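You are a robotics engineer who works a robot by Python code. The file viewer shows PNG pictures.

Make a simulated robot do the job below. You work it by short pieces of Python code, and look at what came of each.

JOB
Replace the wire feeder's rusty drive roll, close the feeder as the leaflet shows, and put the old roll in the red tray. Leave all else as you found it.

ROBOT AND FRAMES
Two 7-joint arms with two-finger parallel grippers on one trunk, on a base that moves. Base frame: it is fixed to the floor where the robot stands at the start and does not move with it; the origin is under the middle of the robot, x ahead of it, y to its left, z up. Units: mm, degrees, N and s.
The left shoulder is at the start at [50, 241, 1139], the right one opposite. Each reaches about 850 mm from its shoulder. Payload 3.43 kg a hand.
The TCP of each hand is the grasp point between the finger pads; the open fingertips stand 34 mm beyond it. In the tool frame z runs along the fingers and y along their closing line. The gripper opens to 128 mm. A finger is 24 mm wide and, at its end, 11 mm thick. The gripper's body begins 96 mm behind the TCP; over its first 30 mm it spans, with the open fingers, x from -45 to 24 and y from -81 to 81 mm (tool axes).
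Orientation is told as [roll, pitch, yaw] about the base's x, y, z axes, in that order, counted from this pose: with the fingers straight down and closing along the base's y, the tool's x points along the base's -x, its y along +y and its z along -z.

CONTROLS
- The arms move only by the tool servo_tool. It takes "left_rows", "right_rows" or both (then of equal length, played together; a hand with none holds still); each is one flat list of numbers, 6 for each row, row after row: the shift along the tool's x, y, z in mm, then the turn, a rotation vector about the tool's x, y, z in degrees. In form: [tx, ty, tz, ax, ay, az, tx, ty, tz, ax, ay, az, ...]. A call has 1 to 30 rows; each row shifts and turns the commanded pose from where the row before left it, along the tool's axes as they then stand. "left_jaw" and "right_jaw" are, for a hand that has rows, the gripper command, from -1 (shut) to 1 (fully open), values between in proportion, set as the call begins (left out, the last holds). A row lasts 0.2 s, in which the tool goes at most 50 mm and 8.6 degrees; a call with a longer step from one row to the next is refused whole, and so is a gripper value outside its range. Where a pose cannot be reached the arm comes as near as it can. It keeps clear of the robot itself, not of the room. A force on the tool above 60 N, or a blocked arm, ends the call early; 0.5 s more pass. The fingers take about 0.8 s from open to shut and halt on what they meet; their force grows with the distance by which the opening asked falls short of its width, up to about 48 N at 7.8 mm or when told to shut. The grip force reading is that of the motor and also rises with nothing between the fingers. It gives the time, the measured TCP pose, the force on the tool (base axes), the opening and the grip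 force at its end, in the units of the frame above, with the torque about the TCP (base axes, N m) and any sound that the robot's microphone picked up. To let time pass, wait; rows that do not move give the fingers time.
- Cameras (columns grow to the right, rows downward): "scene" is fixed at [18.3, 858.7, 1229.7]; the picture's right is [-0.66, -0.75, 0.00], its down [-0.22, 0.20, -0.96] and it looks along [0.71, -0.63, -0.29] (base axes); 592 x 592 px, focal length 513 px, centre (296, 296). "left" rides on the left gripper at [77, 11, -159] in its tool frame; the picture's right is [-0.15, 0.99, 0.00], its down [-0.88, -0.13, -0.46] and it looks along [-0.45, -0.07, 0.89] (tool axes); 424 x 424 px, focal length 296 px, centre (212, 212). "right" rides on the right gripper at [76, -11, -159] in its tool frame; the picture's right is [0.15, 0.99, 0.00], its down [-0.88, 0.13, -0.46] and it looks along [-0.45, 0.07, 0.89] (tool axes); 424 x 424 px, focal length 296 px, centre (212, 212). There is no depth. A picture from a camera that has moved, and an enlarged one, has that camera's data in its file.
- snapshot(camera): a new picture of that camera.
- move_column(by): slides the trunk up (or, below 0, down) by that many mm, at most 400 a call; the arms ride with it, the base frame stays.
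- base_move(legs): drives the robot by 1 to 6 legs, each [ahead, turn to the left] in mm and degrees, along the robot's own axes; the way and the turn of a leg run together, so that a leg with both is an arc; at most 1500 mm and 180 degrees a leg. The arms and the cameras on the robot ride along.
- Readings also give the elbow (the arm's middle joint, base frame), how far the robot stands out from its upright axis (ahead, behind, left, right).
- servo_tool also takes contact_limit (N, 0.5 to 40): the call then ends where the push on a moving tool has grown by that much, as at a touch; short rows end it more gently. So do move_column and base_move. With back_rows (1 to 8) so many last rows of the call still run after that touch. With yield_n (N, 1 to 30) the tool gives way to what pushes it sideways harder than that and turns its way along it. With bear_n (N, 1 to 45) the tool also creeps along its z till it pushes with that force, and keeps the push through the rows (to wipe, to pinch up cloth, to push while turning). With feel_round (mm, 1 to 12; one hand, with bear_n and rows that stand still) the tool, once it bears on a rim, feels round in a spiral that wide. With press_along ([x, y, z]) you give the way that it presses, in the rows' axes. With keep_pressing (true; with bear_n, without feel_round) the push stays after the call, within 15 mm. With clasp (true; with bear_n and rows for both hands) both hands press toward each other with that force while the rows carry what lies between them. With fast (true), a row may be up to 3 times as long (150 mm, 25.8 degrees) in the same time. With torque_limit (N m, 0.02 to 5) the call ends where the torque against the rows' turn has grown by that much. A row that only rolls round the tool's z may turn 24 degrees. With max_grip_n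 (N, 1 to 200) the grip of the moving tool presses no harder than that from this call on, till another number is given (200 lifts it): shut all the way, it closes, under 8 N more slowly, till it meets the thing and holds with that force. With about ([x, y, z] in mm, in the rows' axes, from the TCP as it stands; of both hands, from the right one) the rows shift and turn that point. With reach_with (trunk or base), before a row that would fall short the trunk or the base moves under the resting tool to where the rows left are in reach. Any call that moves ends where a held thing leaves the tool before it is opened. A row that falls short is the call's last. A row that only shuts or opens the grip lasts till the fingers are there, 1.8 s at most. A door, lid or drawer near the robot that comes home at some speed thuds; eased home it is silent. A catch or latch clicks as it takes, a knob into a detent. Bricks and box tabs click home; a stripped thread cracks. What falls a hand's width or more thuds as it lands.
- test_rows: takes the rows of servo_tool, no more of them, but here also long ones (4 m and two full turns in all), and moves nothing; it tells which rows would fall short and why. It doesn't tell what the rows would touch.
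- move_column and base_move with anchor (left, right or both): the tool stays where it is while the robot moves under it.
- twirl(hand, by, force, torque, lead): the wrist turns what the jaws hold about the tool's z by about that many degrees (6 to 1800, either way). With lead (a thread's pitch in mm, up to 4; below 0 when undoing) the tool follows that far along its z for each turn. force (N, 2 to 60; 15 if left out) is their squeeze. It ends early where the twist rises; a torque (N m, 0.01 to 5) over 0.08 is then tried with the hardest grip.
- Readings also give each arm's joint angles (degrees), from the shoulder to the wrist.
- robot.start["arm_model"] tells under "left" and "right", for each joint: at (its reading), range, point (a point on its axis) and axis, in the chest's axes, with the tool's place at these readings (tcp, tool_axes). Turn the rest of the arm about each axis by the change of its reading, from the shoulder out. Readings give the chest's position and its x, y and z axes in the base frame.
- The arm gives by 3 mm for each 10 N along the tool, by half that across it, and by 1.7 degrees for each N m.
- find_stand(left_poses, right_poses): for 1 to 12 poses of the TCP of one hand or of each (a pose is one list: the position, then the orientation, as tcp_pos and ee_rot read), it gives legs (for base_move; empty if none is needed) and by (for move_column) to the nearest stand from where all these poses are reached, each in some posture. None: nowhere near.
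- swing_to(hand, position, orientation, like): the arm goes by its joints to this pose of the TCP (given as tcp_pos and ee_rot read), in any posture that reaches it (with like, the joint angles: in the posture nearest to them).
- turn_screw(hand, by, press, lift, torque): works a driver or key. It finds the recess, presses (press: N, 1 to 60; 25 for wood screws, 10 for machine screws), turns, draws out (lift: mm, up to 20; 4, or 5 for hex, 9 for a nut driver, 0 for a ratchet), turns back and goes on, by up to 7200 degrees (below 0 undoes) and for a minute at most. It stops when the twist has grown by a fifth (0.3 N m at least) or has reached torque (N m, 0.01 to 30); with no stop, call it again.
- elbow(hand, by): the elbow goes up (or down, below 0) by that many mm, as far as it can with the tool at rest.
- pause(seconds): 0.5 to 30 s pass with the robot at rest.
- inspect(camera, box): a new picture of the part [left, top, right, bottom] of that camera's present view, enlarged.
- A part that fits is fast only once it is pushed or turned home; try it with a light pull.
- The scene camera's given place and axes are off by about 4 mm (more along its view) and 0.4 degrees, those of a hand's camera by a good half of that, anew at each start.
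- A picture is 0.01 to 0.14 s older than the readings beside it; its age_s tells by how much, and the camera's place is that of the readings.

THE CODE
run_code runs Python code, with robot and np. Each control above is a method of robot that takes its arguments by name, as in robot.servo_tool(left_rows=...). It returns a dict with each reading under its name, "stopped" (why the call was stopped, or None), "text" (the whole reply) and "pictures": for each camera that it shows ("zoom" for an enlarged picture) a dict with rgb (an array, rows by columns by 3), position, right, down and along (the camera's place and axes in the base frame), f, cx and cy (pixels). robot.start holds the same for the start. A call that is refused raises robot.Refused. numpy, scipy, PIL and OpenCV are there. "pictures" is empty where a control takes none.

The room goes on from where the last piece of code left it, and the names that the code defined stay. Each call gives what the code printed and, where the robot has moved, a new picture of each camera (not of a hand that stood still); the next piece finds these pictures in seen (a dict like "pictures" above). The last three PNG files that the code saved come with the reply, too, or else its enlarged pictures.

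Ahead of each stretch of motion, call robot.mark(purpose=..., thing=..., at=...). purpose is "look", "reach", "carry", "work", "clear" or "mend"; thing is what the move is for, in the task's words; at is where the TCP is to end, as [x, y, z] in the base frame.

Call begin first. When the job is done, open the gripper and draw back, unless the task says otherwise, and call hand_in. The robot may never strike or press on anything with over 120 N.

Request:
begin()

```text
The code runs in /workdir/runs/start0.
time: 0.0
left_tcp_pos: [434.0, 314.7, 1052.6]
left_ee_rot: [0.0, 0.0, 0.1]
left_ft_force: [1.1, 0.7, -0.6]
left_torque: [0.01, -0.01, -0.02]
left_width: 128.2
left_finger_force: 0.0
left_joint angles: [-34.5, 129.0, 43.2, 101.0, 121.1, -85.7, 35.1]
left_elbow: [177.7, 474.4, 1300.7]
right_tcp_pos: [430.6, -93.4, 1058.0]
right_ee_rot: [0.0, 0.1, -0.1]
right_ft_force: [0.4, -0.1, -0.1]
right_torque: [-0.01, 0.03, -0.02]
right_width: 128.1
right_finger_force: 0.0
right_joint angles: [109.4, 27.4, -86.5, 96.4, -71.2, 100.2, -108.8]
right_elbow: [320.0, -364.8, 1236.0]
trunk travel left (down, up): [-311.0, 90.0]
robot x, y, heading: [2.7, -1.0, 0.1]
stands out: [481.0, 280.0, 548.0, 425.0]
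chest position: [-0.2, -1.0, 1139.8]
chest axes: [[1.0, 0.0, 0.0], [0.0, 1.0, 0.0], [0.0, 0.0, 1.0]]
at 0 s; pictures: scene, right, left
```

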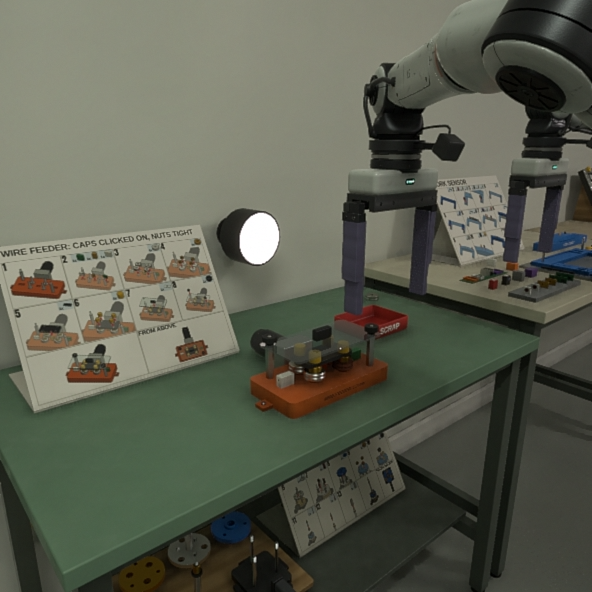

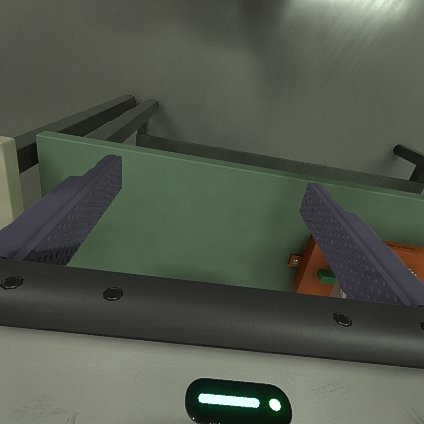

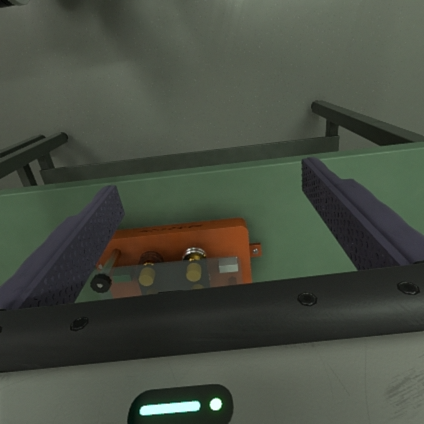

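```python
from PIL import Image
def zoom(cam, box, name):
    r = robot.inspect(camera=cam, box=box)
    p = r['pictures']['zoom']
    Image.fromarray(p['rgb']).save(name)
    return p
z1=zoom('scene',[0,215,125,340],'z1.png')
z2=zoom('scene',[110,210,235,335],'z2.png')
z3=zoom('scene',[240,285,420,425],'z3.png')
print(z1['rgb'].shape, {k:v for k,v in z1.items() if k!='rgb'})
print(robot.start['arm_model'])
```

```text
(592, 592, 3) {'position': array([  18.3,  858.7, 1229.7]), 'right': array([-0.664 , -0.7477,  0.    ]), 'down': array([-0.2197,  0.1951, -0.9559]), 'along': array([ 0.7147, -0.6347, -0.2938]), 'f': 2430.5, 'cx': 1401.9, 'cy': 383.6, 'age_s': 0.092}
{'left': {'at': [-34.45, 129.04, 43.19, 101.05, 121.05, -85.72, 35.07], 'range': [[-66.0, 170.0], [-23.0, 147.0], [-147.0, 147.0], [2.0, 144.0], [-164.0, 164.0], [-115.0, 115.0], [-172.0, 172.0]], 'point': [[50.0, 176.7, 0.0], [50.0, 241.1, 0.0], [83.1, 313.4, 48.3], [178.5, 473.3, 161.5], [267.4, 432.0, 164.7], [434.0, 315.3, 149.6], [434.1, 315.3, 94.6]], 'axis': [[0.0, -1.0, 0.0], [0.8246, 0.0, -0.5657], [-0.3563, -0.7767, -0.5194], [0.244, 0.4592, -0.8542], [-0.8169, 0.5719, 0.0742], [-0.5735, -0.8192, -0.0004], [-0.0006, 0.0, 1.0]], 'slides': [False, False, False, False, False, False, False], 'tcp': [434.2, 315.3, -86.4], 'tool_axes': [[-1.0, -0.0012, -0.0006], [-0.0012, 1.0, 0.0], [0.0006, 0.0, -1.0]]}, 'right': {'at': [109.44, 27.41, -86.46, 96.41, -71.2, 100.18, -108.77], 'range': [[-66.0, 170.0], [-23.0, 147.0], [-147.0, 147.0], [2.0, 144.0], [-164.0, 164.0], [-115.0, 115.0], [-172.0, 172.0]], 'point': [[50.0, -176.8, 0.0], [50.0, -241.2, 0.0], [127.9, -284.0, 27.5], [317.8, -366.1, 95.8], [365.7, -283.9, 119.1], [430.3, -93.8, 155.2], [430.3, -93.8, 100.2]], 'axis': [[0.0, -1.0, 0.0], [0.3328, 0.0, -0.943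], [0.8371, -0.4604, 0.2954], [-0.359, -0.0548, 0.9317], [0.3167, 0.9319, 0.1769], [-0.9468, 0.3218, 0.0001], [-0.0001, 0.0001, -1.0]], 'slides': [False, False, False, False, False, False, False], 'tcp': [430.3, -93.7, -80.8], 'tool_axes': [[-1.0, 0.0, 0.0001], [0.0, 1.0, 0.0001], [-0.0001, 0.0001, -1.0]]}}
at 0 s; pictures: z1.png, z2.png, z3.png
```

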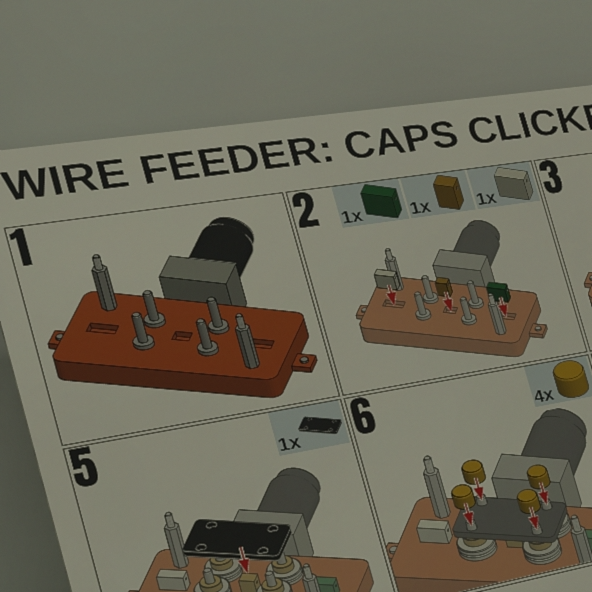

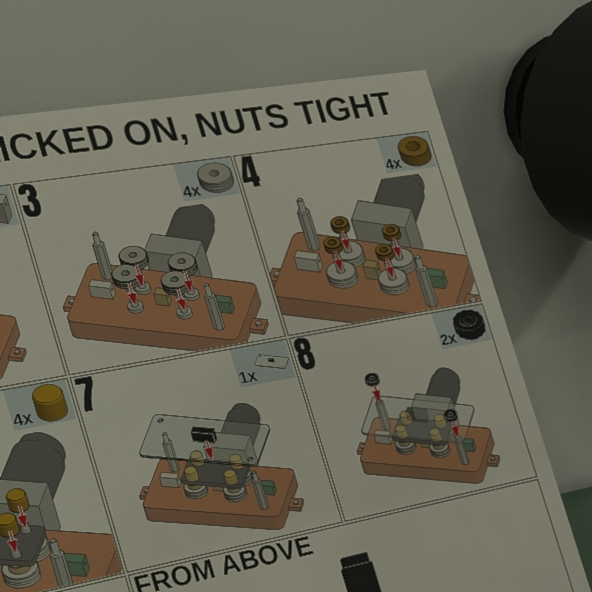

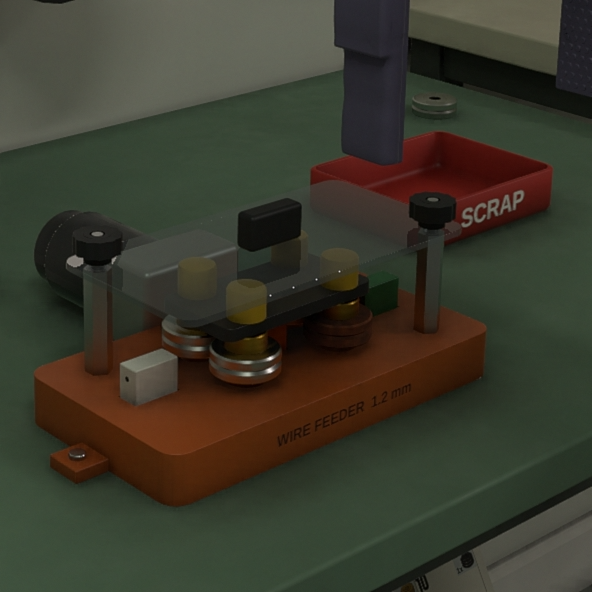

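```python
z1=zoom('scene',[5,285,105,385],'z1.png')
z2=zoom('scene',[55,305,155,405],'z2.png')
z3=zoom('scene',[135,275,235,375],'z3.png')
```

```text
at 0 s; pictures: z1.png, z2.png, z3.png
```

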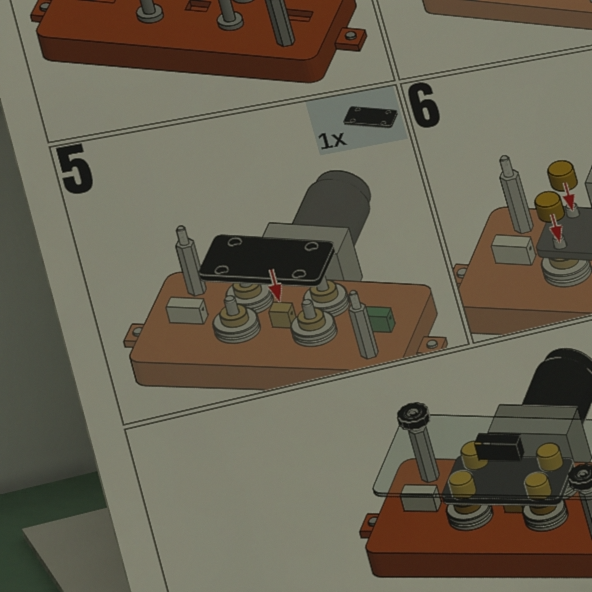

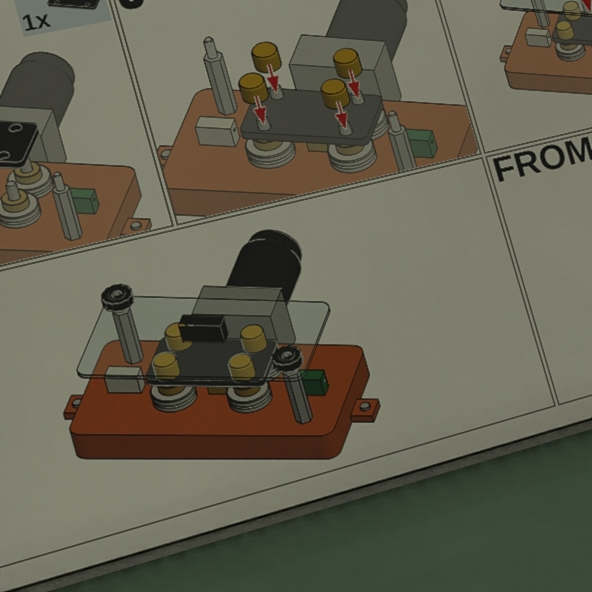

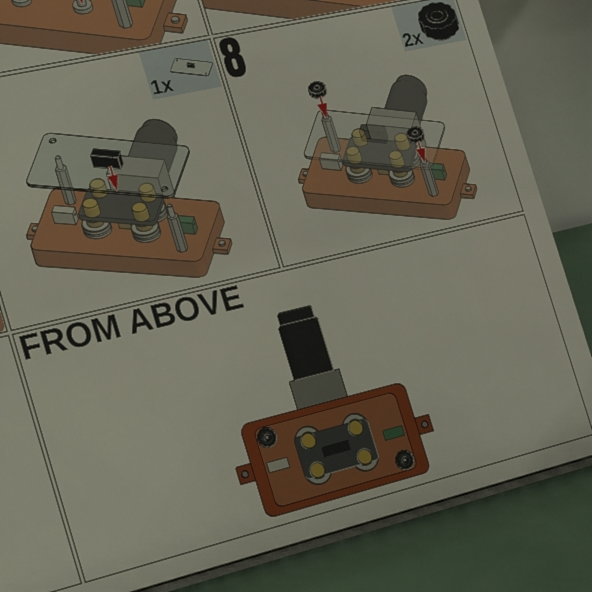

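```python
zA=zoom('scene',[250,310,350,410],'z1.png')
zB=zoom('scene',[300,305,400,405],'z2.png')
zC=zoom('scene',[325,260,425,360],'z3.png')
```

```text
at 0 s; pictures: z1.png, z2.png, z3.png
```

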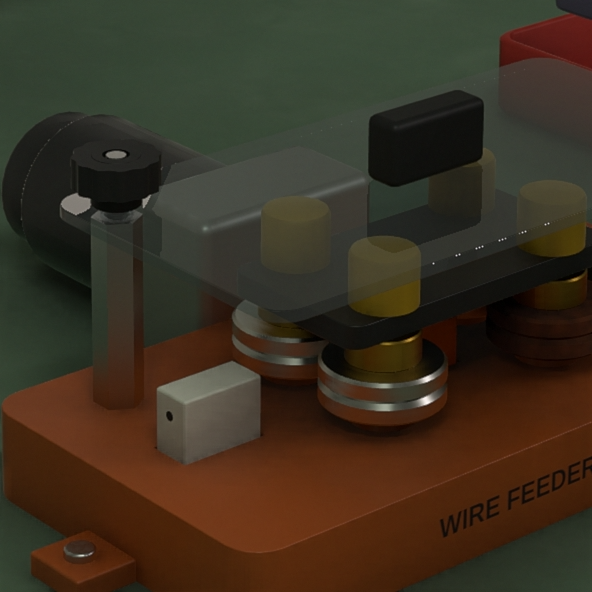

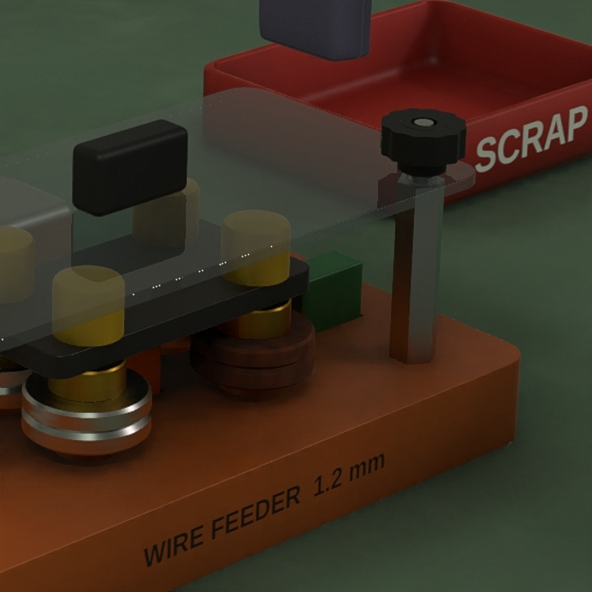

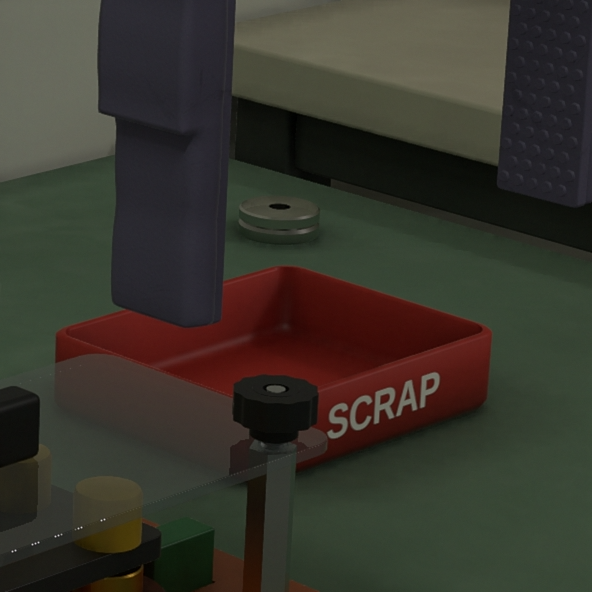

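```python
zL1=zoom('left',[80,200,180,300],'z1.png')
zL2=zoom('left',[170,200,270,300],'z2.png')
zR=zoom('right',[274,210,384,320],'z3.png')
```

```text
at 0 s; pictures: z1.png, z2.png, z3.png
```

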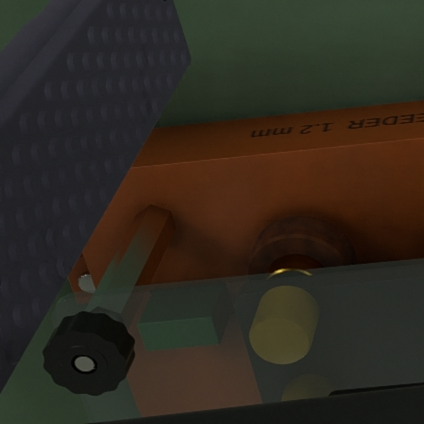

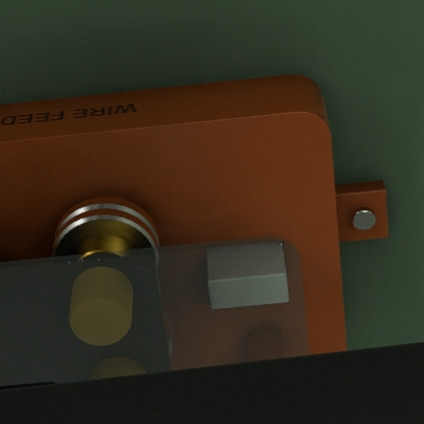

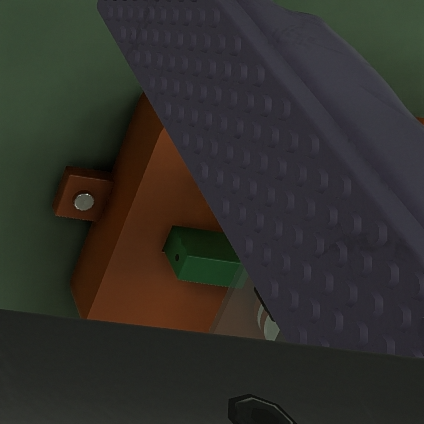

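```python
np.set_printoptions(precision=1, suppress=True)
def ray(p,u,v):
    d = np.array(p['along'])+np.array(p['right'])*(u-p['cx'])/p['f']+np.array(p['down'])*(v-p['cy'])/p['f']
    return np.array(p['position'],float), d/np.linalg.norm(d)
def tri(*obs):
    A=np.zeros((3,3));b=np.zeros(3);rs=[]
    for p,u,v in obs:
        o,d=ray(p,u,v);M=np.eye(3)-np.outer(d,d);A+=M;b+=M@o;rs.append((o,M))
    X=np.linalg.solve(A,b)
    return X,[round(float(np.linalg.norm(M@(X-o))),1) for o,M in rs]
def onz(p,u,v,z):
    o,d=ray(p,u,v);return o+d*(z-o[2])/d[2]
def proj(p,X):
    q=np.array(X,float)-p['position'];w=q@p['along']
    return np.array([p['cx']+p['f']*(q@p['right'])/w,p['cy']+p['f']*(q@p['down'])/w])
print('nutR',tri((zB,424,122),(zL1,85,364)))
print('capFR',tri((zB,256,219),(zL1,279,339)))
print('capFL',tri((zA,384,248),(zL2,100,320)))
print('screwL',tri((zA,79,548),(zL2,363,219)))
print('screwR',tri((zR,84,201),(zL1,86,283)))
print('white top front left',tri((zA,184,404),(zL2,286,274)))
print('white top front right',tri((zA,260,377),(zL2,209,280)))
print('green top front right',tri((zB,362,263),(zL1,140,323),(zR,187,256)))
```

```text
nutR (array([623.6, 121.9, 879.1]), [1.2, 1.2])
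capFR (array([642.9, 180.4, 854.2]), [1.7, 1.7])
capFL (array([644.5, 254.8, 854.5]), [1.4, 1.4])
screwL (array([668.5, 357.8, 778.4]), [1.2, 1.2])
screwR (array([644.3,  86.4, 798.1]), [1.0, 1.0])
white top front left (array([661.2, 322.9, 817.8]), [0.6, 0.6])
white top front right (array([660.2, 292.9, 817.5]), [0.8, 0.8])
green top front right (array([645.7, 123. , 826.3]), [4.1, 5.3, 2.5])
at 0 s; pictures: none, as the robot has not moved
```

```python
from scipy.spatial.transform import Rotation as Rot
R0=np.diag([-1.,1,-1])
def Rm(rpy): return Rot.from_euler('xyz',rpy,degrees=True).as_matrix()@R0
S=robot.start
print(S.keys())
for h in ['left','right']:
    p=S['pictures'][h]; print({k:(np.round(v,4).tolist()) for k,v in p.items() if k!='rgb'})
    R=Rm(S[h+'_ee_rot']);t=np.array(S[h+'_tcp_pos'])
    print('cam in tool',R.T@(p['position']-t),[np.round(R.T@p[k],4).tolist() for k in ['right','down','along']])
    for y in(-64,64):
        for x in (-12,12):
            print(h,x,y,proj(p,t+R@np.array([x,y,34])))
print({k:(np.round(v,4).tolist()) for k,v in zR.items() if k!='rgb'})
a=zoom('right',[60,130,160,230],'z1.png');b=zoom('right',[270,150,370,250],'z2.png')
c=zoom('left',[60,160,160,260],'z3.png');d=zoom('left',[270,130,370,230],'z4.png')
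Image.fromarray(np.vstack([np.hstack([a['rgb'],b['rgb']]),np.hstack([c['rgb'],d['rgb']])])).save('z5.png')
fz=[a,b,c,d]
```

```text
dict_keys(['stopped', 'text', 'time', 'left_tcp_pos', 'left_ee_rot', 'left_ft_force', 'left_torque', 'left_width', 'left_finger_force', 'left_joint angles', 'left_elbow', 'right_tcp_pos', 'right_ee_rot', 'right_ft_force', 'right_torque', 'right_width', 'right_finger_force', 'right_joint angles', 'right_elbow', 'trunk travel left (down, up)', 'robot x, y, heading', 'stands out', 'chest position', 'chest axes', 'pictures', 'arm_model'])
{'position': [357.4, 324.4, 1211.5], 'right': [0.145, 0.9894, 0.0005], 'down': [0.8798, -0.1292, 0.4574], 'along': [0.4527, -0.0659, -0.8892], 'f': 295.5, 'cx': 212.0, 'cy': 212.0, 'age_s': 0.082}
cam in tool [  76.6    9.8 -158.9] [[-0.1467, 0.9891, -0.0005], [-0.8796, -0.1307, -0.4574], [-0.4526, -0.0667, 0.8892]]
left -12 -64 [129.9 211.1]
left 12 -64 [120.6 180.7]
left -12 64 [306.4 187.3]
left 12 64 [306.4 154.3]
{'position': [353.9, -103.8, 1217.4], 'right': [-0.1457, 0.9893, -0.0014], 'down': [0.88, 0.1303, 0.4568], 'along': [0.4522, 0.0653, -0.8895], 'f': 295.5, 'cx': 212.0, 'cy': 212.0, 'age_s': 0.081}
cam in tool [  77.   -10.5 -159.3] [[0.1474, 0.989, 0.0017], [-0.879, 0.1318, -0.4583], [-0.4536, 0.0661, 0.8887]]
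right -12 -64 [119.  187.3]
right 12 -64 [119.1 154.4]
right -12 64 [294.9 211.2]
right 12 64 [304.4 181. ]
{'position': [353.9, -103.8, 1217.4], 'right': [-0.1457, 0.9893, -0.0014], 'down': [0.88, 0.1303, 0.4568], 'along': [0.4522, 0.0653, -0.8895], 'f': 1138.9, 'cx': -239.0, 'cy': 7.7, 'age_s': 0.081}
at 0 s; pictures: z3.png, z4.png, z5.png
```

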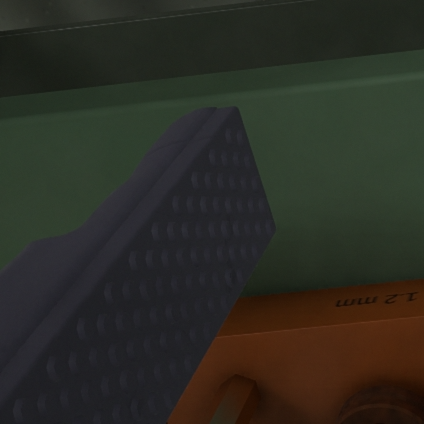

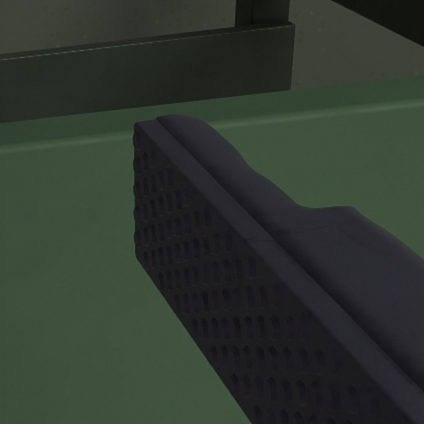

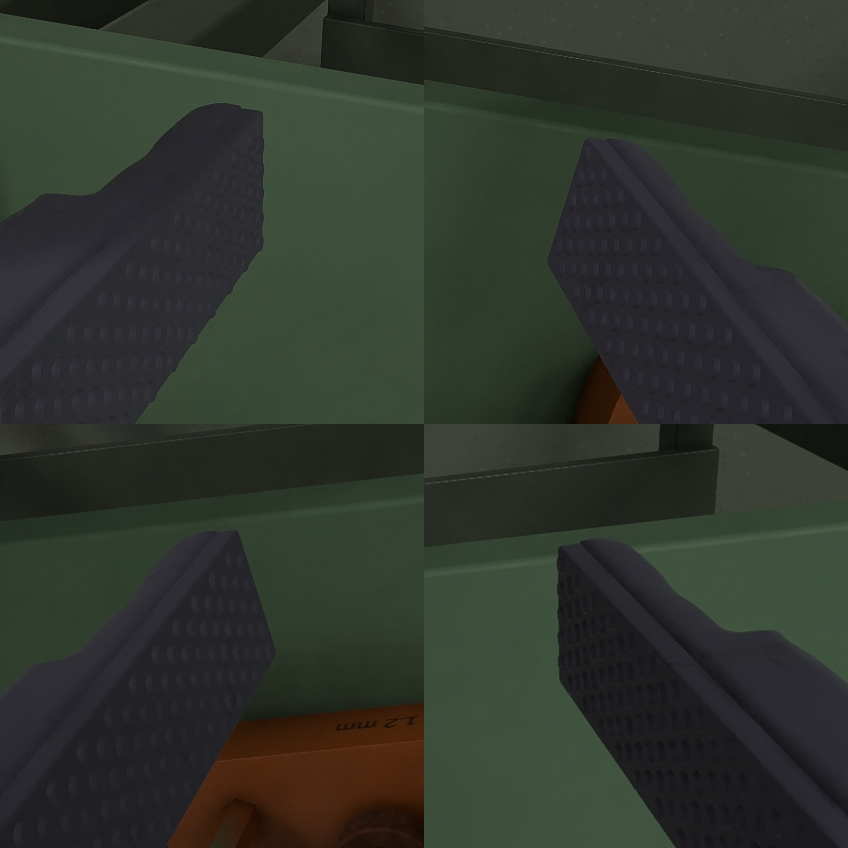

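```python
sc=S['pictures']['scene']
ZT=767
for n,(u,v) in dict(frontleft=(66,573),frontright=(538,337),backright=(343,286),leaf1=(36,413),leaf2=(239,352)).items():
    print(n,onz(sc,u,v,ZT))
print('newroll top',onz(zC,279,206,ZT+14), onz(zC,239,208,ZT+14), onz(zC,320,208,ZT+14))
for u,v in [(56,331),(287,266),(492,329)]:
    print('tray rim',onz(zC,u,v,ZT+30))
print('tray foot',onz(zC,487,401,ZT))
print('nutL',onz(zA,116,154,879))
print('capBL',onz(zA,295,207,854.4),'capBR',onz(zB,167,186,854.4))
print('handle top',onz(zA,371,113,886),onz(zA,391,121,886),onz(zA,483,97,886),onz(zA,462,90,886))
pl=S['pictures']['left'];pr=S['pictures']['right']
print('edge L',onz(pl,0,196,ZT),onz(pl,424,147,ZT),'edge R',onz(pr,38,137,ZT),onz(pr,424,200,ZT))
z1=zoom('scene',[350,275,400,325],'z1.png')
z2=zoom('scene',[165,320,220,375],'z2.png')
z3=zoom('scene',[20,300,85,365],'z3.png')
```

```text
frontleft [529.  747.7 767. ]
frontright [ 498.3 -355.9  767. ]
backright [1125.  -330.1  767. ]
leaf1 [923.4 667.5 767. ]
leaf2 [906.8 242.3 767. ]
newroll top [ 967.4 -289.5  781. ] [ 978.5 -271.7  781. ] [ 951.3 -302.3  781. ]
tray rim [876.7 -34.7 797. ]
tray rim [ 869.4 -178.6  797. ]
tray rim [ 753.6 -177.1  797. ]
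tray foot [ 748.8 -170.1  767. ]
nutL [715.  305.5 879. ]
capBL [689.7 252.7 854.4] capBR [685.  181.2 854.4]
handle top [674.8 233.6 886. ] [665.5 233.8 886. ] [661.4 196.6 886. ] [670.5 197.1 886. ]
edge L [503.7 -49.3 767. ] [520.6 626.4 767. ] edge R [ 495.  -350.5  767. ] [508.5 277.6 767. ]
at 0 s; pictures: z1.png, z2.png, z3.png
```

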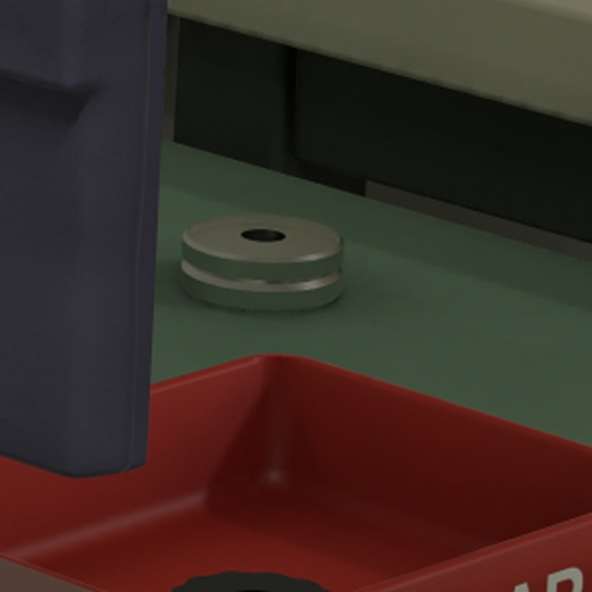

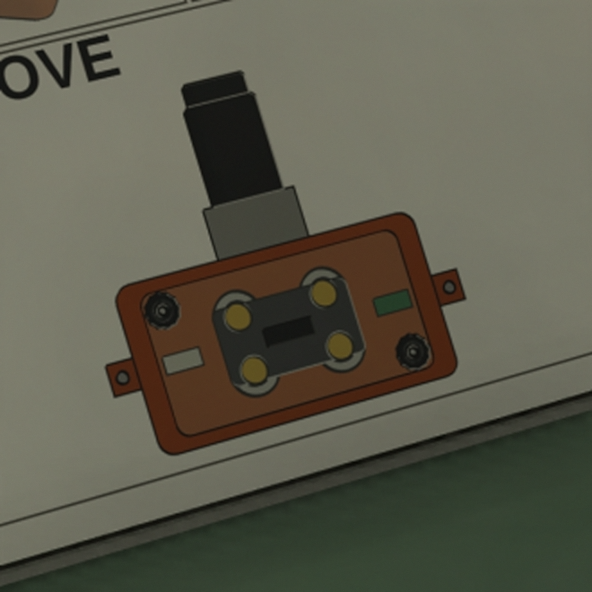

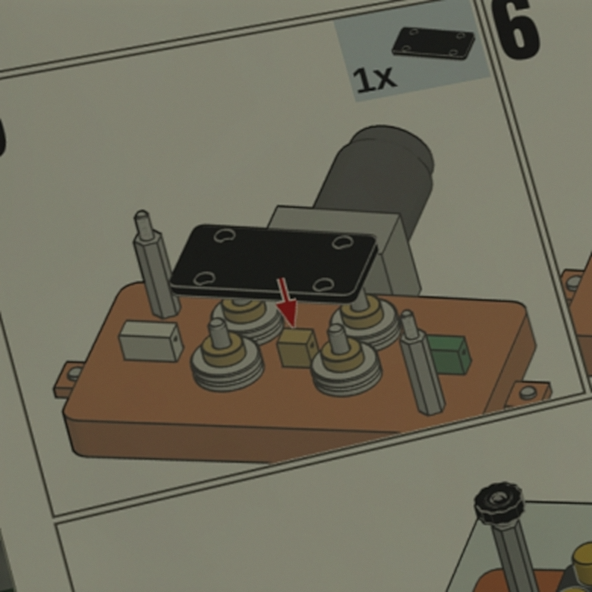

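```python
for z in (0,150,300):
    print(z,'L corner',onz(pl,10,5,z),'R top',onz(pr,150,0,z),onz(pr,230,0,z),onz(pr,330,0,z))
print('leg R foot',tri((sc,478,592),(pr,132,100)))
print('legs',onz(pl,316,104,0),onz(pl,65,136,0),onz(pr,155,103,0),onz(pr,132,100,0),onz(pr,397,148,0))
print('bar end',tri((pr,143,136),(pl,44,170)))
z1=zoom('left',[0,0,80,80],'z1.png')
z2=zoom('scene',[230,380,442,592],'z2.png')
print(robot.find_stand(left_poses=[[712,310,905,0,0,0],[623,122,905,0,0,0],[600,450,805,0,0,0]],right_poses=[[965,-288,805,0,0,0],[643,180,840,0,0,25]])['text'])
print(robot.find_stand(left_poses=[[712,310,905,0,0,0],[623,122,905,0,0,0],[600,450,805,0,0,0]],right_poses=[[950,-288,805,0,-25,0],[643,180,840,0,-25,25]])['text'])
print(robot.find_stand(right_poses=[[965,-288,805,0,0,0]])['text'])
```

```text
0 L corner [  94.3 -328.2    0. ] R top [ 205.3 -339.6    0. ] [165.9 -71.7   0. ] [116.7 263.    0. ]
150 L corner [ 126.9 -247.4  150. ] R top [ 223.6 -310.6  150. ] [189.  -75.7 150. ] [145.9 217.8 150. ]
300 L corner [ 159.5 -166.6  300. ] R top [ 241.9 -281.5  300. ] [212.2 -79.6 300. ] [175.1 172.6 300. ]
leg R foot (array([ 571.5, -418.8, -135.8]), [17.2, 17.2])
legs [566.4 702.4   0. ] [ 543. -307.    0.] [ 533.1 -303.6    0. ] [ 535.1 -392.5    0. ] [563.6 704.    0. ]
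bar end (array([ 607.1, -297.6,  238.2]), [0.4, 0.4])
legs: [[300.0, 0.0], [0.0, 15.0]]
by: -100.0
legs: [[300.0, 0.0], [0.0, 15.0]]
by: 0.0
legs: [[0.0, -33.7], [270.4, 0.0], [0.0, 93.7]]
by: -100.0
at 0 s; pictures: scene, z1.png, z2.png
```

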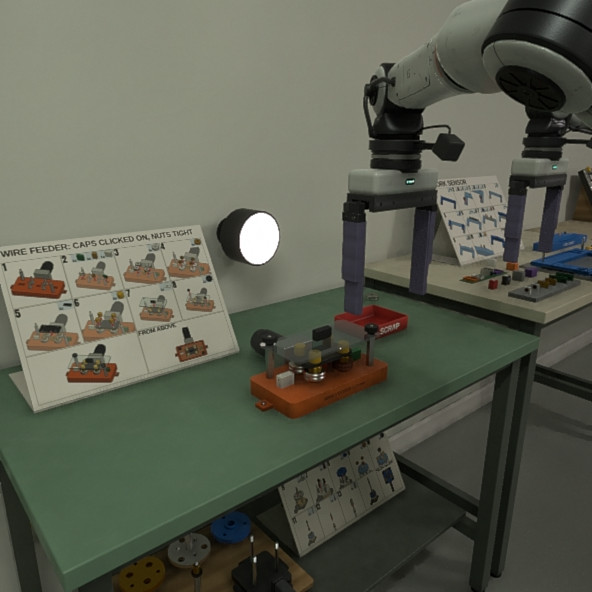

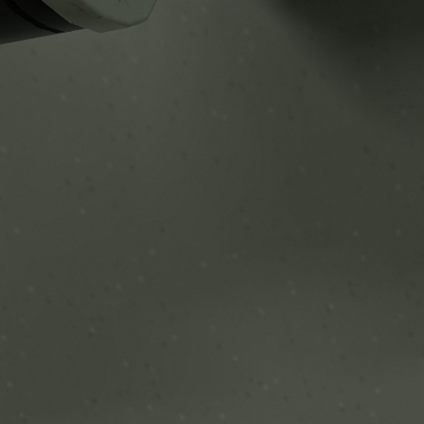

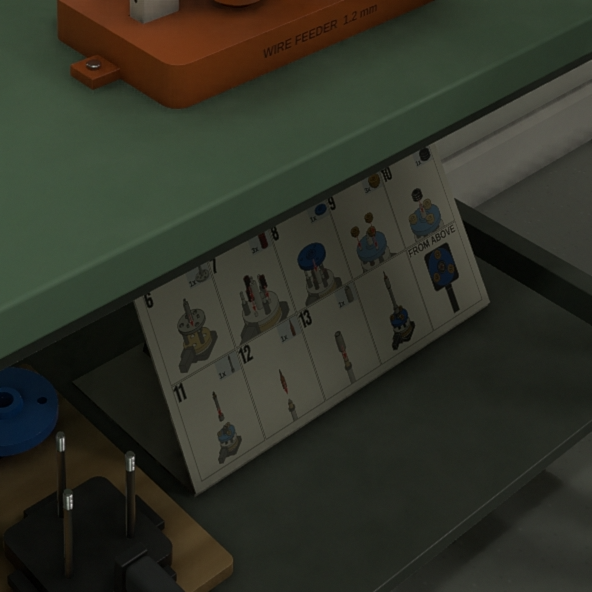

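```python
ref0=[zoom('scene',b,'tmp.png') for b in ([250,310,349,409],[300,305,399,404])]
import os; os.remove('tmp.png')
robot.mark(purpose='reach',thing='wire feeder cover nut',at=[714,315,1052])
r=robot.base_move(legs=[[280,0]])
print(r['text']); last=r
```

```text
time: 1.8
left_tcp_pos: [717.8, 318.9, 1051.8]
left_ee_rot: [0.1, 0.2, 0.6]
left_ft_force: [0.7, 0.4, 0.1]
left_torque: [0.01, 0.06, -0.05]
left_width: 128.2
left_finger_force: 0.0
left_joint angles: [-34.5, 129.1, 43.2, 100.9, 121.1, -85.8, 35.0]
left_elbow: [460.5, 473.4, 1303.7]
right_tcp_pos: [716.9, -90.2, 1057.4]
right_ee_rot: [0.0, 0.2, 0.5]
right_ft_force: [-0.6, 0.1, 0.3]
right_torque: [0.0, 0.1, -0.02]
right_width: 128.1
right_finger_force: 0.1
right_joint angles: [109.4, 27.4, -86.5, 96.3, -71.1, 100.2, -108.8]
right_elbow: [608.1, -363.8, 1234.9]
trunk travel left (down, up): [-311.0, 91.0]
robot x, y, heading: [284.9, 2.0, 0.4]
stands out: [484.0, 280.0, 547.0, 425.0]
chest position: [284.7, 2.0, 1139.8]
chest axes: [[1.0, 0.0068, -0.0022], [-0.0068, 1.0, -0.0001], [0.0022, 0.0001, 1.0]]
at 2 s; pictures: scene, right, left, 027_zoom.png, 028_zoom.png
```

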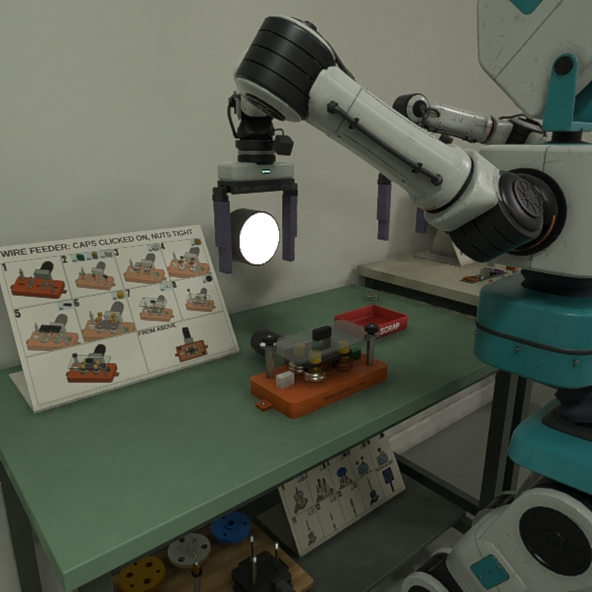

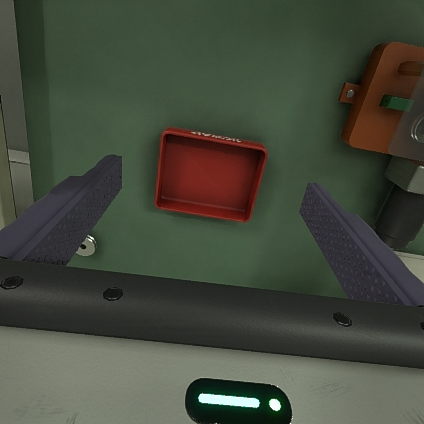

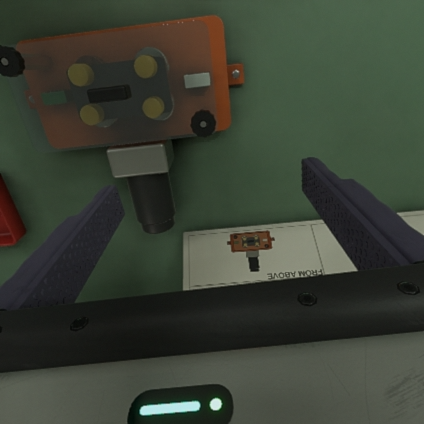

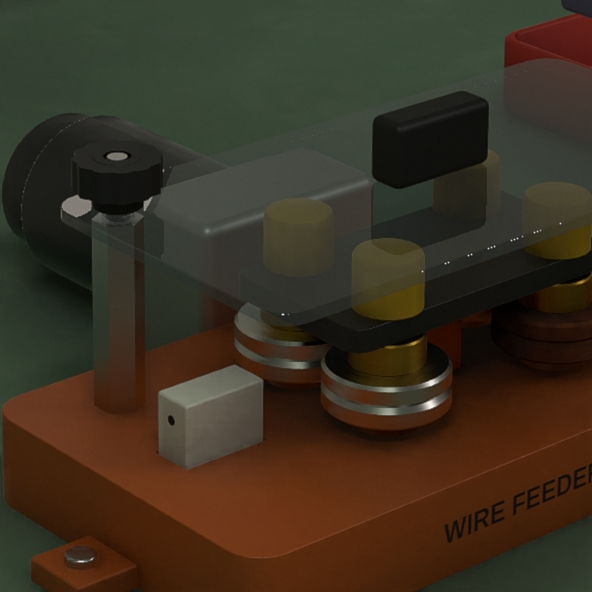

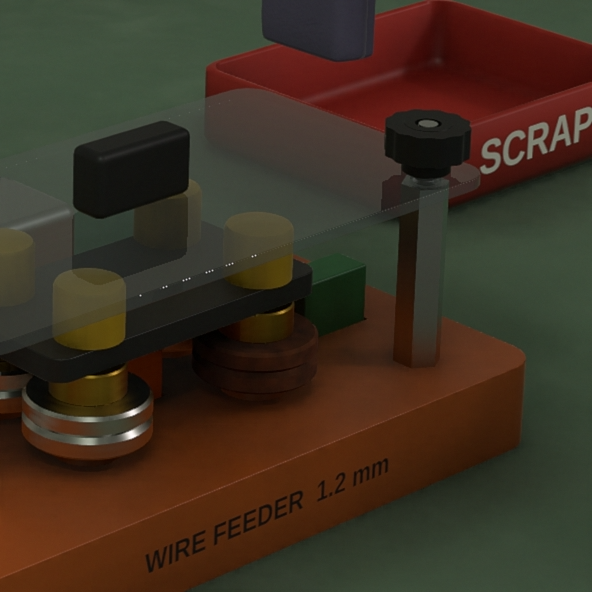

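```python
import cv2
from PIL import ImageDraw
def Z(cam,c,half=35):
    W=592 if cam=='scene' else 424
    u=int(round(min(max(c[0],half),W-half)));v=int(round(min(max(c[1],half),W-half)))
    return robot.inspect(camera=cam,box=[u-half,v-half,u+half,v+half])['pictures']['zoom']
def bright(a,g=0.65): return (255*(a/255.)**g).astype(np.uint8)
def mont(ps,name='m.png',n=3,g=0.65):
    ims=[bright(p['rgb'] if isinstance(p,dict) else p,g) for p in ps]
    H=max(i.shape[0] for i in ims)
    ims=[np.pad(i,((0,H-i.shape[0]),(0,H-i.shape[1]),(0,0))) for i in ims]
    n=min(n,len(ims))
    while len(ims)%n: ims.append(np.zeros_like(ims[0]))
    Image.fromarray(np.vstack([np.hstack(ims[i:i+n]) for i in range(0,len(ims),n)])).save(name)
V1=[Z('left',c) for c in [(6,61),(203,124),(236,74),(86,95),(150,87)]]+[Z('right',(351,93))]
mont(V1)
V1r=[Z('right',(87,245)),Z('right',(397,104))]
mont(V1r,'m2.png')
rd1=last
for h in ['left','right']:
    p=seen[h];R=Rm(last[h+'_ee_rot']);t=np.array(last[h+'_tcp_pos'])
    print('cam in tool',R.T@(p['position']-t),[np.round(R.T@p[k],4).tolist() for k in ['right','down','along']])
print(V1[0]['position'],seen['left']['position'])
```

```text
cam in tool [  77.2   10.7 -159.7] [[-0.1475, 0.9891, 0.0028], [-0.8813, -0.1301, -0.4543], [-0.449, -0.0694, 0.8908]]
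cam in tool [  77.6   -9.6 -159.2] [[0.143, 0.9897, -0.0006], [-0.8818, 0.1271, -0.4543], [-0.4495, 0.0656, 0.8909]]
[ 641.1  328.5 1211.8] [ 641.1  328.5 1211.8]
at 2 s; pictures: m.png, m2.png
```

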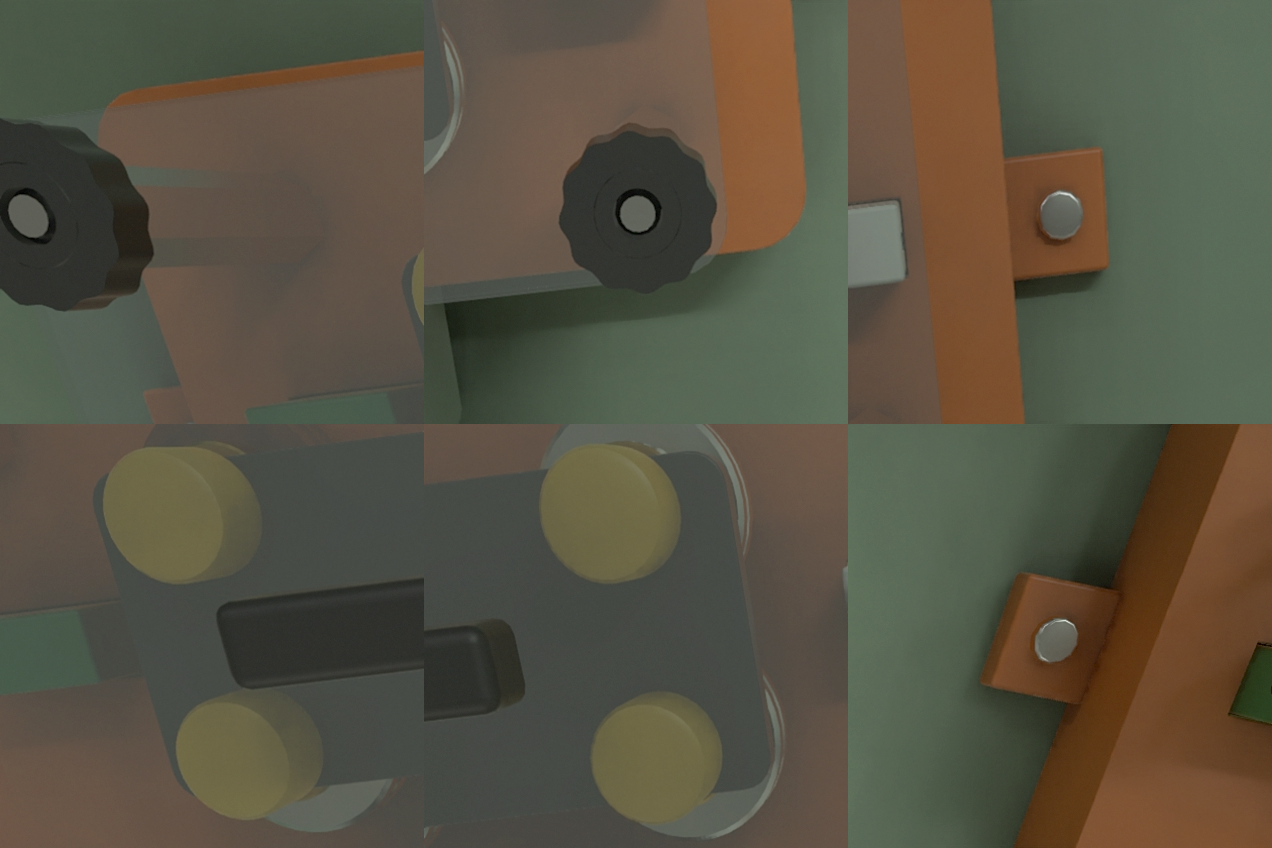

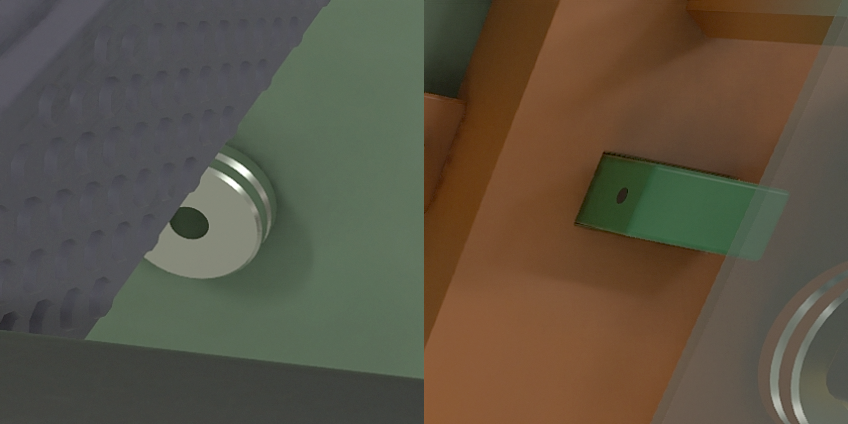

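```python
from scipy.optimize import least_squares
np.set_printoptions(precision=2, suppress=True, linewidth=150)
def Rc(p):
    M=np.column_stack([p['right'],p['down'],p['along']]);U,_,Vt=np.linalg.svd(M);return U@Vt
def mk(sg):
    a=np.radians(8.38);t=np.radians(27.14)
    r=np.array([-sg*np.sin(a),np.cos(a),0]);al=np.array([-np.sin(t)*np.cos(a),-sg*np.sin(t)*np.sin(a),np.cos(t)])
    return np.column_stack([r,np.cross(al,r),al])
MR={'left':mk(1),'right':mk(-1)};MP={'left':np.array([76.7,10.7,-159.2]),'right':np.array([76.45,-10.7,-159.2])}
def toolpose(h,p):
    R=Rc(p)@MR[h].T;return np.array(p['position'])-R@MP[h],R
DEL={c:np.zeros(7) for c in('left','right','scene')}
def fix(cam,p,d=None):
    d=DEL[cam] if d is None else d
    R=Rc(p);R2=R@Rot.from_rotvec(np.radians(d[3:6])).as_matrix()
    q=dict(p);q.update(position=np.array(p['position'])+R@d[:3],right=R2[:,0],down=R2[:,1],along=R2[:,2],f=p['f']*(1+d[6]/100));return q
OBS=[]  # cam,pic,name,u,v,sigma(zoom px)
def ob(cam,p,name,u,v,s=2.): OBS.append((cam,{k:p[k] for k in p if k!='rgb'},name,u,v,s))
ob('scene',zB,'studR',424,122.5);ob('left',zL1,'studR',85,364);ob('left',V1[0],'studR',28.5,216)
ob('scene',zA,'studL',116,154.5);ob('left',V1[1],'studL',213.5,214)
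ob('scene',zA,'screwL',79.5,548);ob('left',zL2,'screwL',363,220);ob('left',V1[2],'screwL',213.5,215.5)
ob('right',zR,'screwR',84,201.5);ob('right',V1[5],'screwR',207.5,216);ob('left',zL1,'screwR',87,283,4)
ob('scene',zB,'capFR',256,220,3);ob('left',zL1,'capFR',279,339,3);ob('left',V1[3],'capFR',164,91,3)
ob('scene',zA,'capFL',384,248,3);ob('left',zL2,'capFL',100,320,3);ob('left',V1[4],'capFL',181,89,3)
ob('scene',zA,'capBL',295,207,3);ob('left',V1[4],'capBL',227,339,3)
ob('left',V1[3],'capBR',233,335,3);ob('scene',zB,'capBR',167,186,4)
ob('scene',zC,'new',279,206.5);ob('right',V1r[0],'new',189,222.5)
FOBS=[('right',fz[0],(1,-1),263,112,128.1),('right',fz[0],(-1,-1),263,249,128.1),('right',fz[1],(1,1),162,140,128.1),('right',fz[1],(-1,1),124,262,128.1),
      ('left',fz[2],(1,-1),237,107,128.1),('left',fz[2],(-1,-1),276,230,128.1),('left',fz[3],(1,1),135,124,128.1),('left',fz[3],(-1,1),136,257,128.1)]
PT={}
def bundle(verbose=True):
    names=sorted({o[2] for o in OBS});cams=['left','right','scene']
    for n in names:
        if n not in PT: PT[n]=tri(*[(fix(o[0],o[1]),o[3],o[4]) for o in OBS if o[2]==n])[0]
    x0=np.concatenate([DEL[c] for c in cams]+[[12,34]]+[PT[n] for n in names])
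    def res(x):
        D={c:x[7*i:7*i+7] for i,c in enumerate(cams)};w,zt=x[21:23];P={n:x[23+3*i:26+3*i] for i,n in enumerate(names)}
        r=[(proj(fix(c,p,D[c]),P[n])-[u,v])/s for c,p,n,u,v,s in OBS]
        for c,p,(sx,sy),u,v,op in FOBS:
            t,R=toolpose(c,p);r.append((proj(fix(c,p,D[c]),t+R@[sx*w,sy*op/2,zt])-[u,v])/2)
        for c in cams: r.append(D[c]/(np.array([4,4,8,.4,.4,.4,.3]) if c=='scene' else np.array([2.5,2.5,4,.3,.3,.3,.3])))
        r.append(np.array([(w-12)/.5,(zt-34)/.5]))
        return np.concatenate(r)
    s=least_squares(res,x0);x=s.x;sd=np.sqrt(np.diag(np.linalg.inv(s.jac.T@s.jac)))
    for i,c in enumerate(cams): DEL[c]=x[7*i:7*i+7];print(c,DEL[c],sd[7*i:7*i+7])
    print('finger',x[21:23],'cost',s.cost)
    for i,n in enumerate(names): PT[n]=x[23+3*i:26+3*i];print(n,PT[n],sd[23+3*i:26+3*i])
    if verbose:
        print([(o[0][0],o[2],np.round(s.fun[2*i:2*i+2]*o[5],1).tolist()) for i,o in enumerate(OBS) if np.abs(s.fun[2*i:2*i+2]).max()>1])
        print(s.fun[2*len(OBS):2*len(OBS)+2*len(FOBS)]*2)
bundle()
```

```text
left [ 1.55 -2.13  0.65  0.07  0.22 -0.    0.  ] [0.79 0.66 0.9  0.17 0.19 0.1  0.29]
right [-2.04 -0.92  0.85  0.02 -0.1   0.03 -0.  ] [0.99 0.78 0.9  0.2  0.24 0.12 0.29]
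scene [ 2.2  -0.2   4.36  0.12  0.17 -0.13  0.06] [2.67 3.31 4.49 0.2  0.15 0.27 0.29]
finger [11.54 33.92] cost 3.9221774290551523
capBL [675.1  259.02 863.59] [0.76 0.8  1.67]
capBR [673.29 186.34 862.24] [0.81 1.12 2.  ]
capFL [633.54 260.18 863.1 ] [0.73 0.72 1.4 ]
capFR [631.68 187.81 862.98] [0.77 0.87 1.42]
new [ 951.1  -278.47  790.78] [2.98 2.45 3.43]
screwL [657.29 360.31 788.36] [0.83 0.84 1.55]
screwR [648.49  86.68 789.32] [1.14 1.13 1.77]
studL [695.88 313.81 889.28] [0.58 0.54 1.47]
studR [611.38 131.93 888.57] [0.69 0.77 1.19]
[]
[ 0.48  1.15 -0.54 -1.22  0.47 -1.06 -0.66  1.05  0.11 -0.46  0.06  0.11 -0.05 -0.36 -0.09  0.49]
at 2 s; pictures: none, as the robot has not moved
```

```python
def pose(h):
    return toolpose(h,robot.snapshot(camera=h)['pictures'][h])
def rpy(R): return Rot.from_matrix(R@R0.T).as_euler('xyz',degrees=True)
def path(p0,wps,rad=25):
    P=[np.array(p0,float)]+[np.array(w,float) for w in wps];out=[P[0]]
    for i in range(1,len(P)-1):
        a=P[i-1]-P[i];b=P[i+1]-P[i];la=np.linalg.norm(a);lb=np.linalg.norm(b)
        if la<1e-6 or lb<1e-6: continue
        A=P[i]+a/la*min(rad,la*(.5 if i>1 else .6));B=P[i]+b/lb*min(rad,lb*(.5 if i<len(P)-2 else .6))
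        out+=[(1-t)**2*A+2*t*(1-t)*P[i]+t*t*B for t in np.linspace(0,1,12)]
    out.append(P[-1]);out=np.array(out)
    s=np.r_[0,np.cumsum(np.linalg.norm(np.diff(out,axis=0),axis=1))];return out,s
def mkrows(p0,Ra,wps,Rb,step=40,rad=25,turn=(0,0),nmin=2,n=None):
    pts,s=path(p0,wps,rad);L=s[-1];rv=Rot.from_matrix(Ra.T@Rb).as_rotvec()
    for N in ([n] if n else range(nmin,31)):
        t=np.linspace(0,1,N+1);e=.35*t+.65*(3*t*t-2*t**3)
        ps=np.column_stack([np.interp(e*L,s,pts[:,k]) for k in range(3)])
        f=np.clip((e*L-turn[0])/(L-turn[0]-turn[1]),0,1) if L>1e-3 else e
        Rs=[Ra@Rot.from_rotvec(rv*k).as_matrix() for k in f]
        rows=np.array([np.r_[Rs[i].T@(ps[i+1]-ps[i]),np.degrees(Rot.from_matrix(Rs[i].T@Rs[i+1]).as_rotvec())] for i in range(N)])
        if np.linalg.norm(rows[:,:3],axis=1).max()<=step and np.linalg.norm(rows[:,3:],axis=1).max()<=8.4: break
    return rows
def show(h,r):
    global last;last=r
    t,R=pose(h)
    extra=[l for l in r['text'].split('\n') if not l.startswith(('left_','right_','time','trunk','robot x','stands','chest'))]
    print(f"t={r['time']} {h} pos",t,'rpy',rpy(R),'F',r[h+'_ft_force'],'T',r[h+'_torque'],'w',r[h+'_width'],'g',r[h+'_finger_force'],'| stop:',r['stopped'],extra)
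    return t,R
def move(h,wps,o=None,w=None,step=40,rad=25,turn=(0,0),nmin=2,hold=0,**kw):
    p0,Ra=pose(h);Rb=Ra if o is None else Rm(o)
    rows=mkrows(p0,Ra,wps,Rb,step,rad,turn,nmin)
    if hold: rows=np.vstack([rows,np.zeros((hold,6))])
    a={h+'_rows':rows.ravel().tolist()}
    if w is not None: a[h+'_jaw']=float(np.clip(w/64-1,-1,1))
    return show(h,robot.servo_tool(**a,**kw))
def jaw(h,w,n=1,**kw):
    return show(h,robot.servo_tool(**{h+'_rows':[0.]*6*n,h+'_jaw':float(np.clip(w/64-1,-1,1))},**kw))
YF=-1.8
tgt=[PT['studL'][0],PT['studL'][1],945]
p0,Ra=pose('left');rows=mkrows(p0,Ra,[tgt],Rm([0,0,YF-90]))
print(len(rows),robot.test_rows(left_rows=rows.ravel().tolist())['text'])
robot.mark(purpose='reach',thing='rear cover nut',at=[696,314,912])
move('left',[tgt],[0,0,YF-90],w=44)
print(last['left_joint angles'],last['left_elbow'])
```

```text
15 every row is in reach
t=5.2 left pos [696.08 314.31 946.47] rpy [  0.24   0.21 -92.12] F [0.1, 0.3, -1.1] T [-0.01, 0.02, 0.04] w 44.2 g 0.0 | stop: None ["left joints allow a turn about the tool's z of: [120.0, -230.0]"]
[-48.6, 120.7, 46.7, 112.7, 105.9, -77.0, -48.6] [467.0, 501.7, 1244.8]
at 5 s; pictures: scene, left
```

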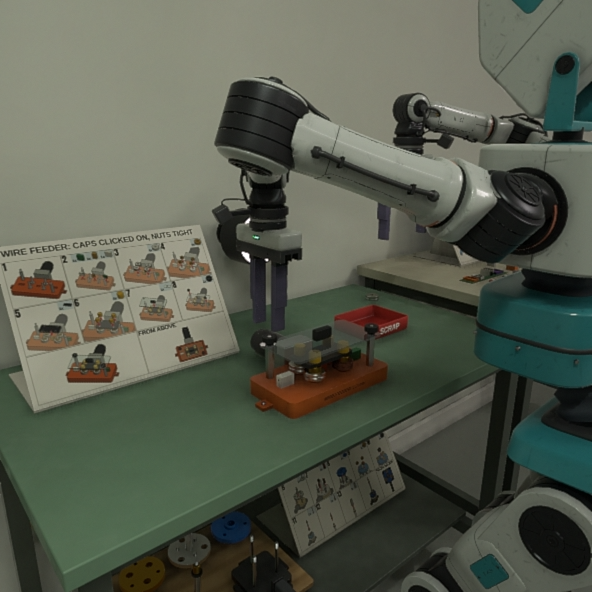

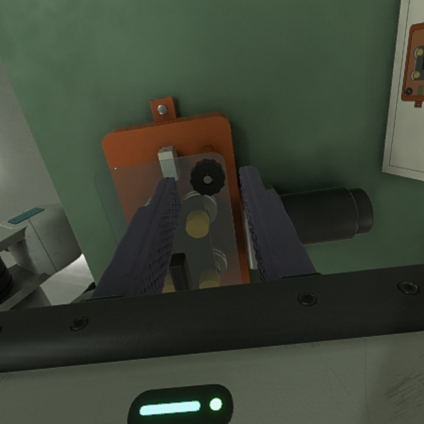

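```python
def cur(cam): return fix(cam,robot.snapshot(camera=cam)['pictures'][cam])
def ZP(cam,X,half=None):
    return Z(cam,proj(cur(cam),X),half or (49 if cam=='scene' else 35))
def marked(cam,p,Xs,col=(255,0,0)):
    a=p['rgb'].copy();q=fix(cam,p)
    for X in Xs:
        u,v=proj(q,X)
        if abs(u)<5000 and abs(v)<5000: cv2.drawMarker(a,(int(u),int(v)),col,cv2.MARKER_CROSS,9,1)
    return a
def tips(h,w):
    t,R=pose(h);return [t+R@[sx*11.6,sy*w/2,34] for sx in(1,-1) for sy in (-1,1)]
tp=tips('left',44.2)
V2=[ZP('left',PT[n]) for n in('studL','screwL','capBL')]+[ZP('left',(tp[0]+tp[2])/2),ZP('left',(tp[1]+tp[3])/2)]
mont([marked('left',p,list(PT.values())+tp) for p in V2])
V2s=ZP('scene',PT['studL']+[0,0,10]);mont([marked('scene',V2s,list(PT.values())+tp)],'m2.png')
```

```text
at 5 s; pictures: m.png, m2.png
```

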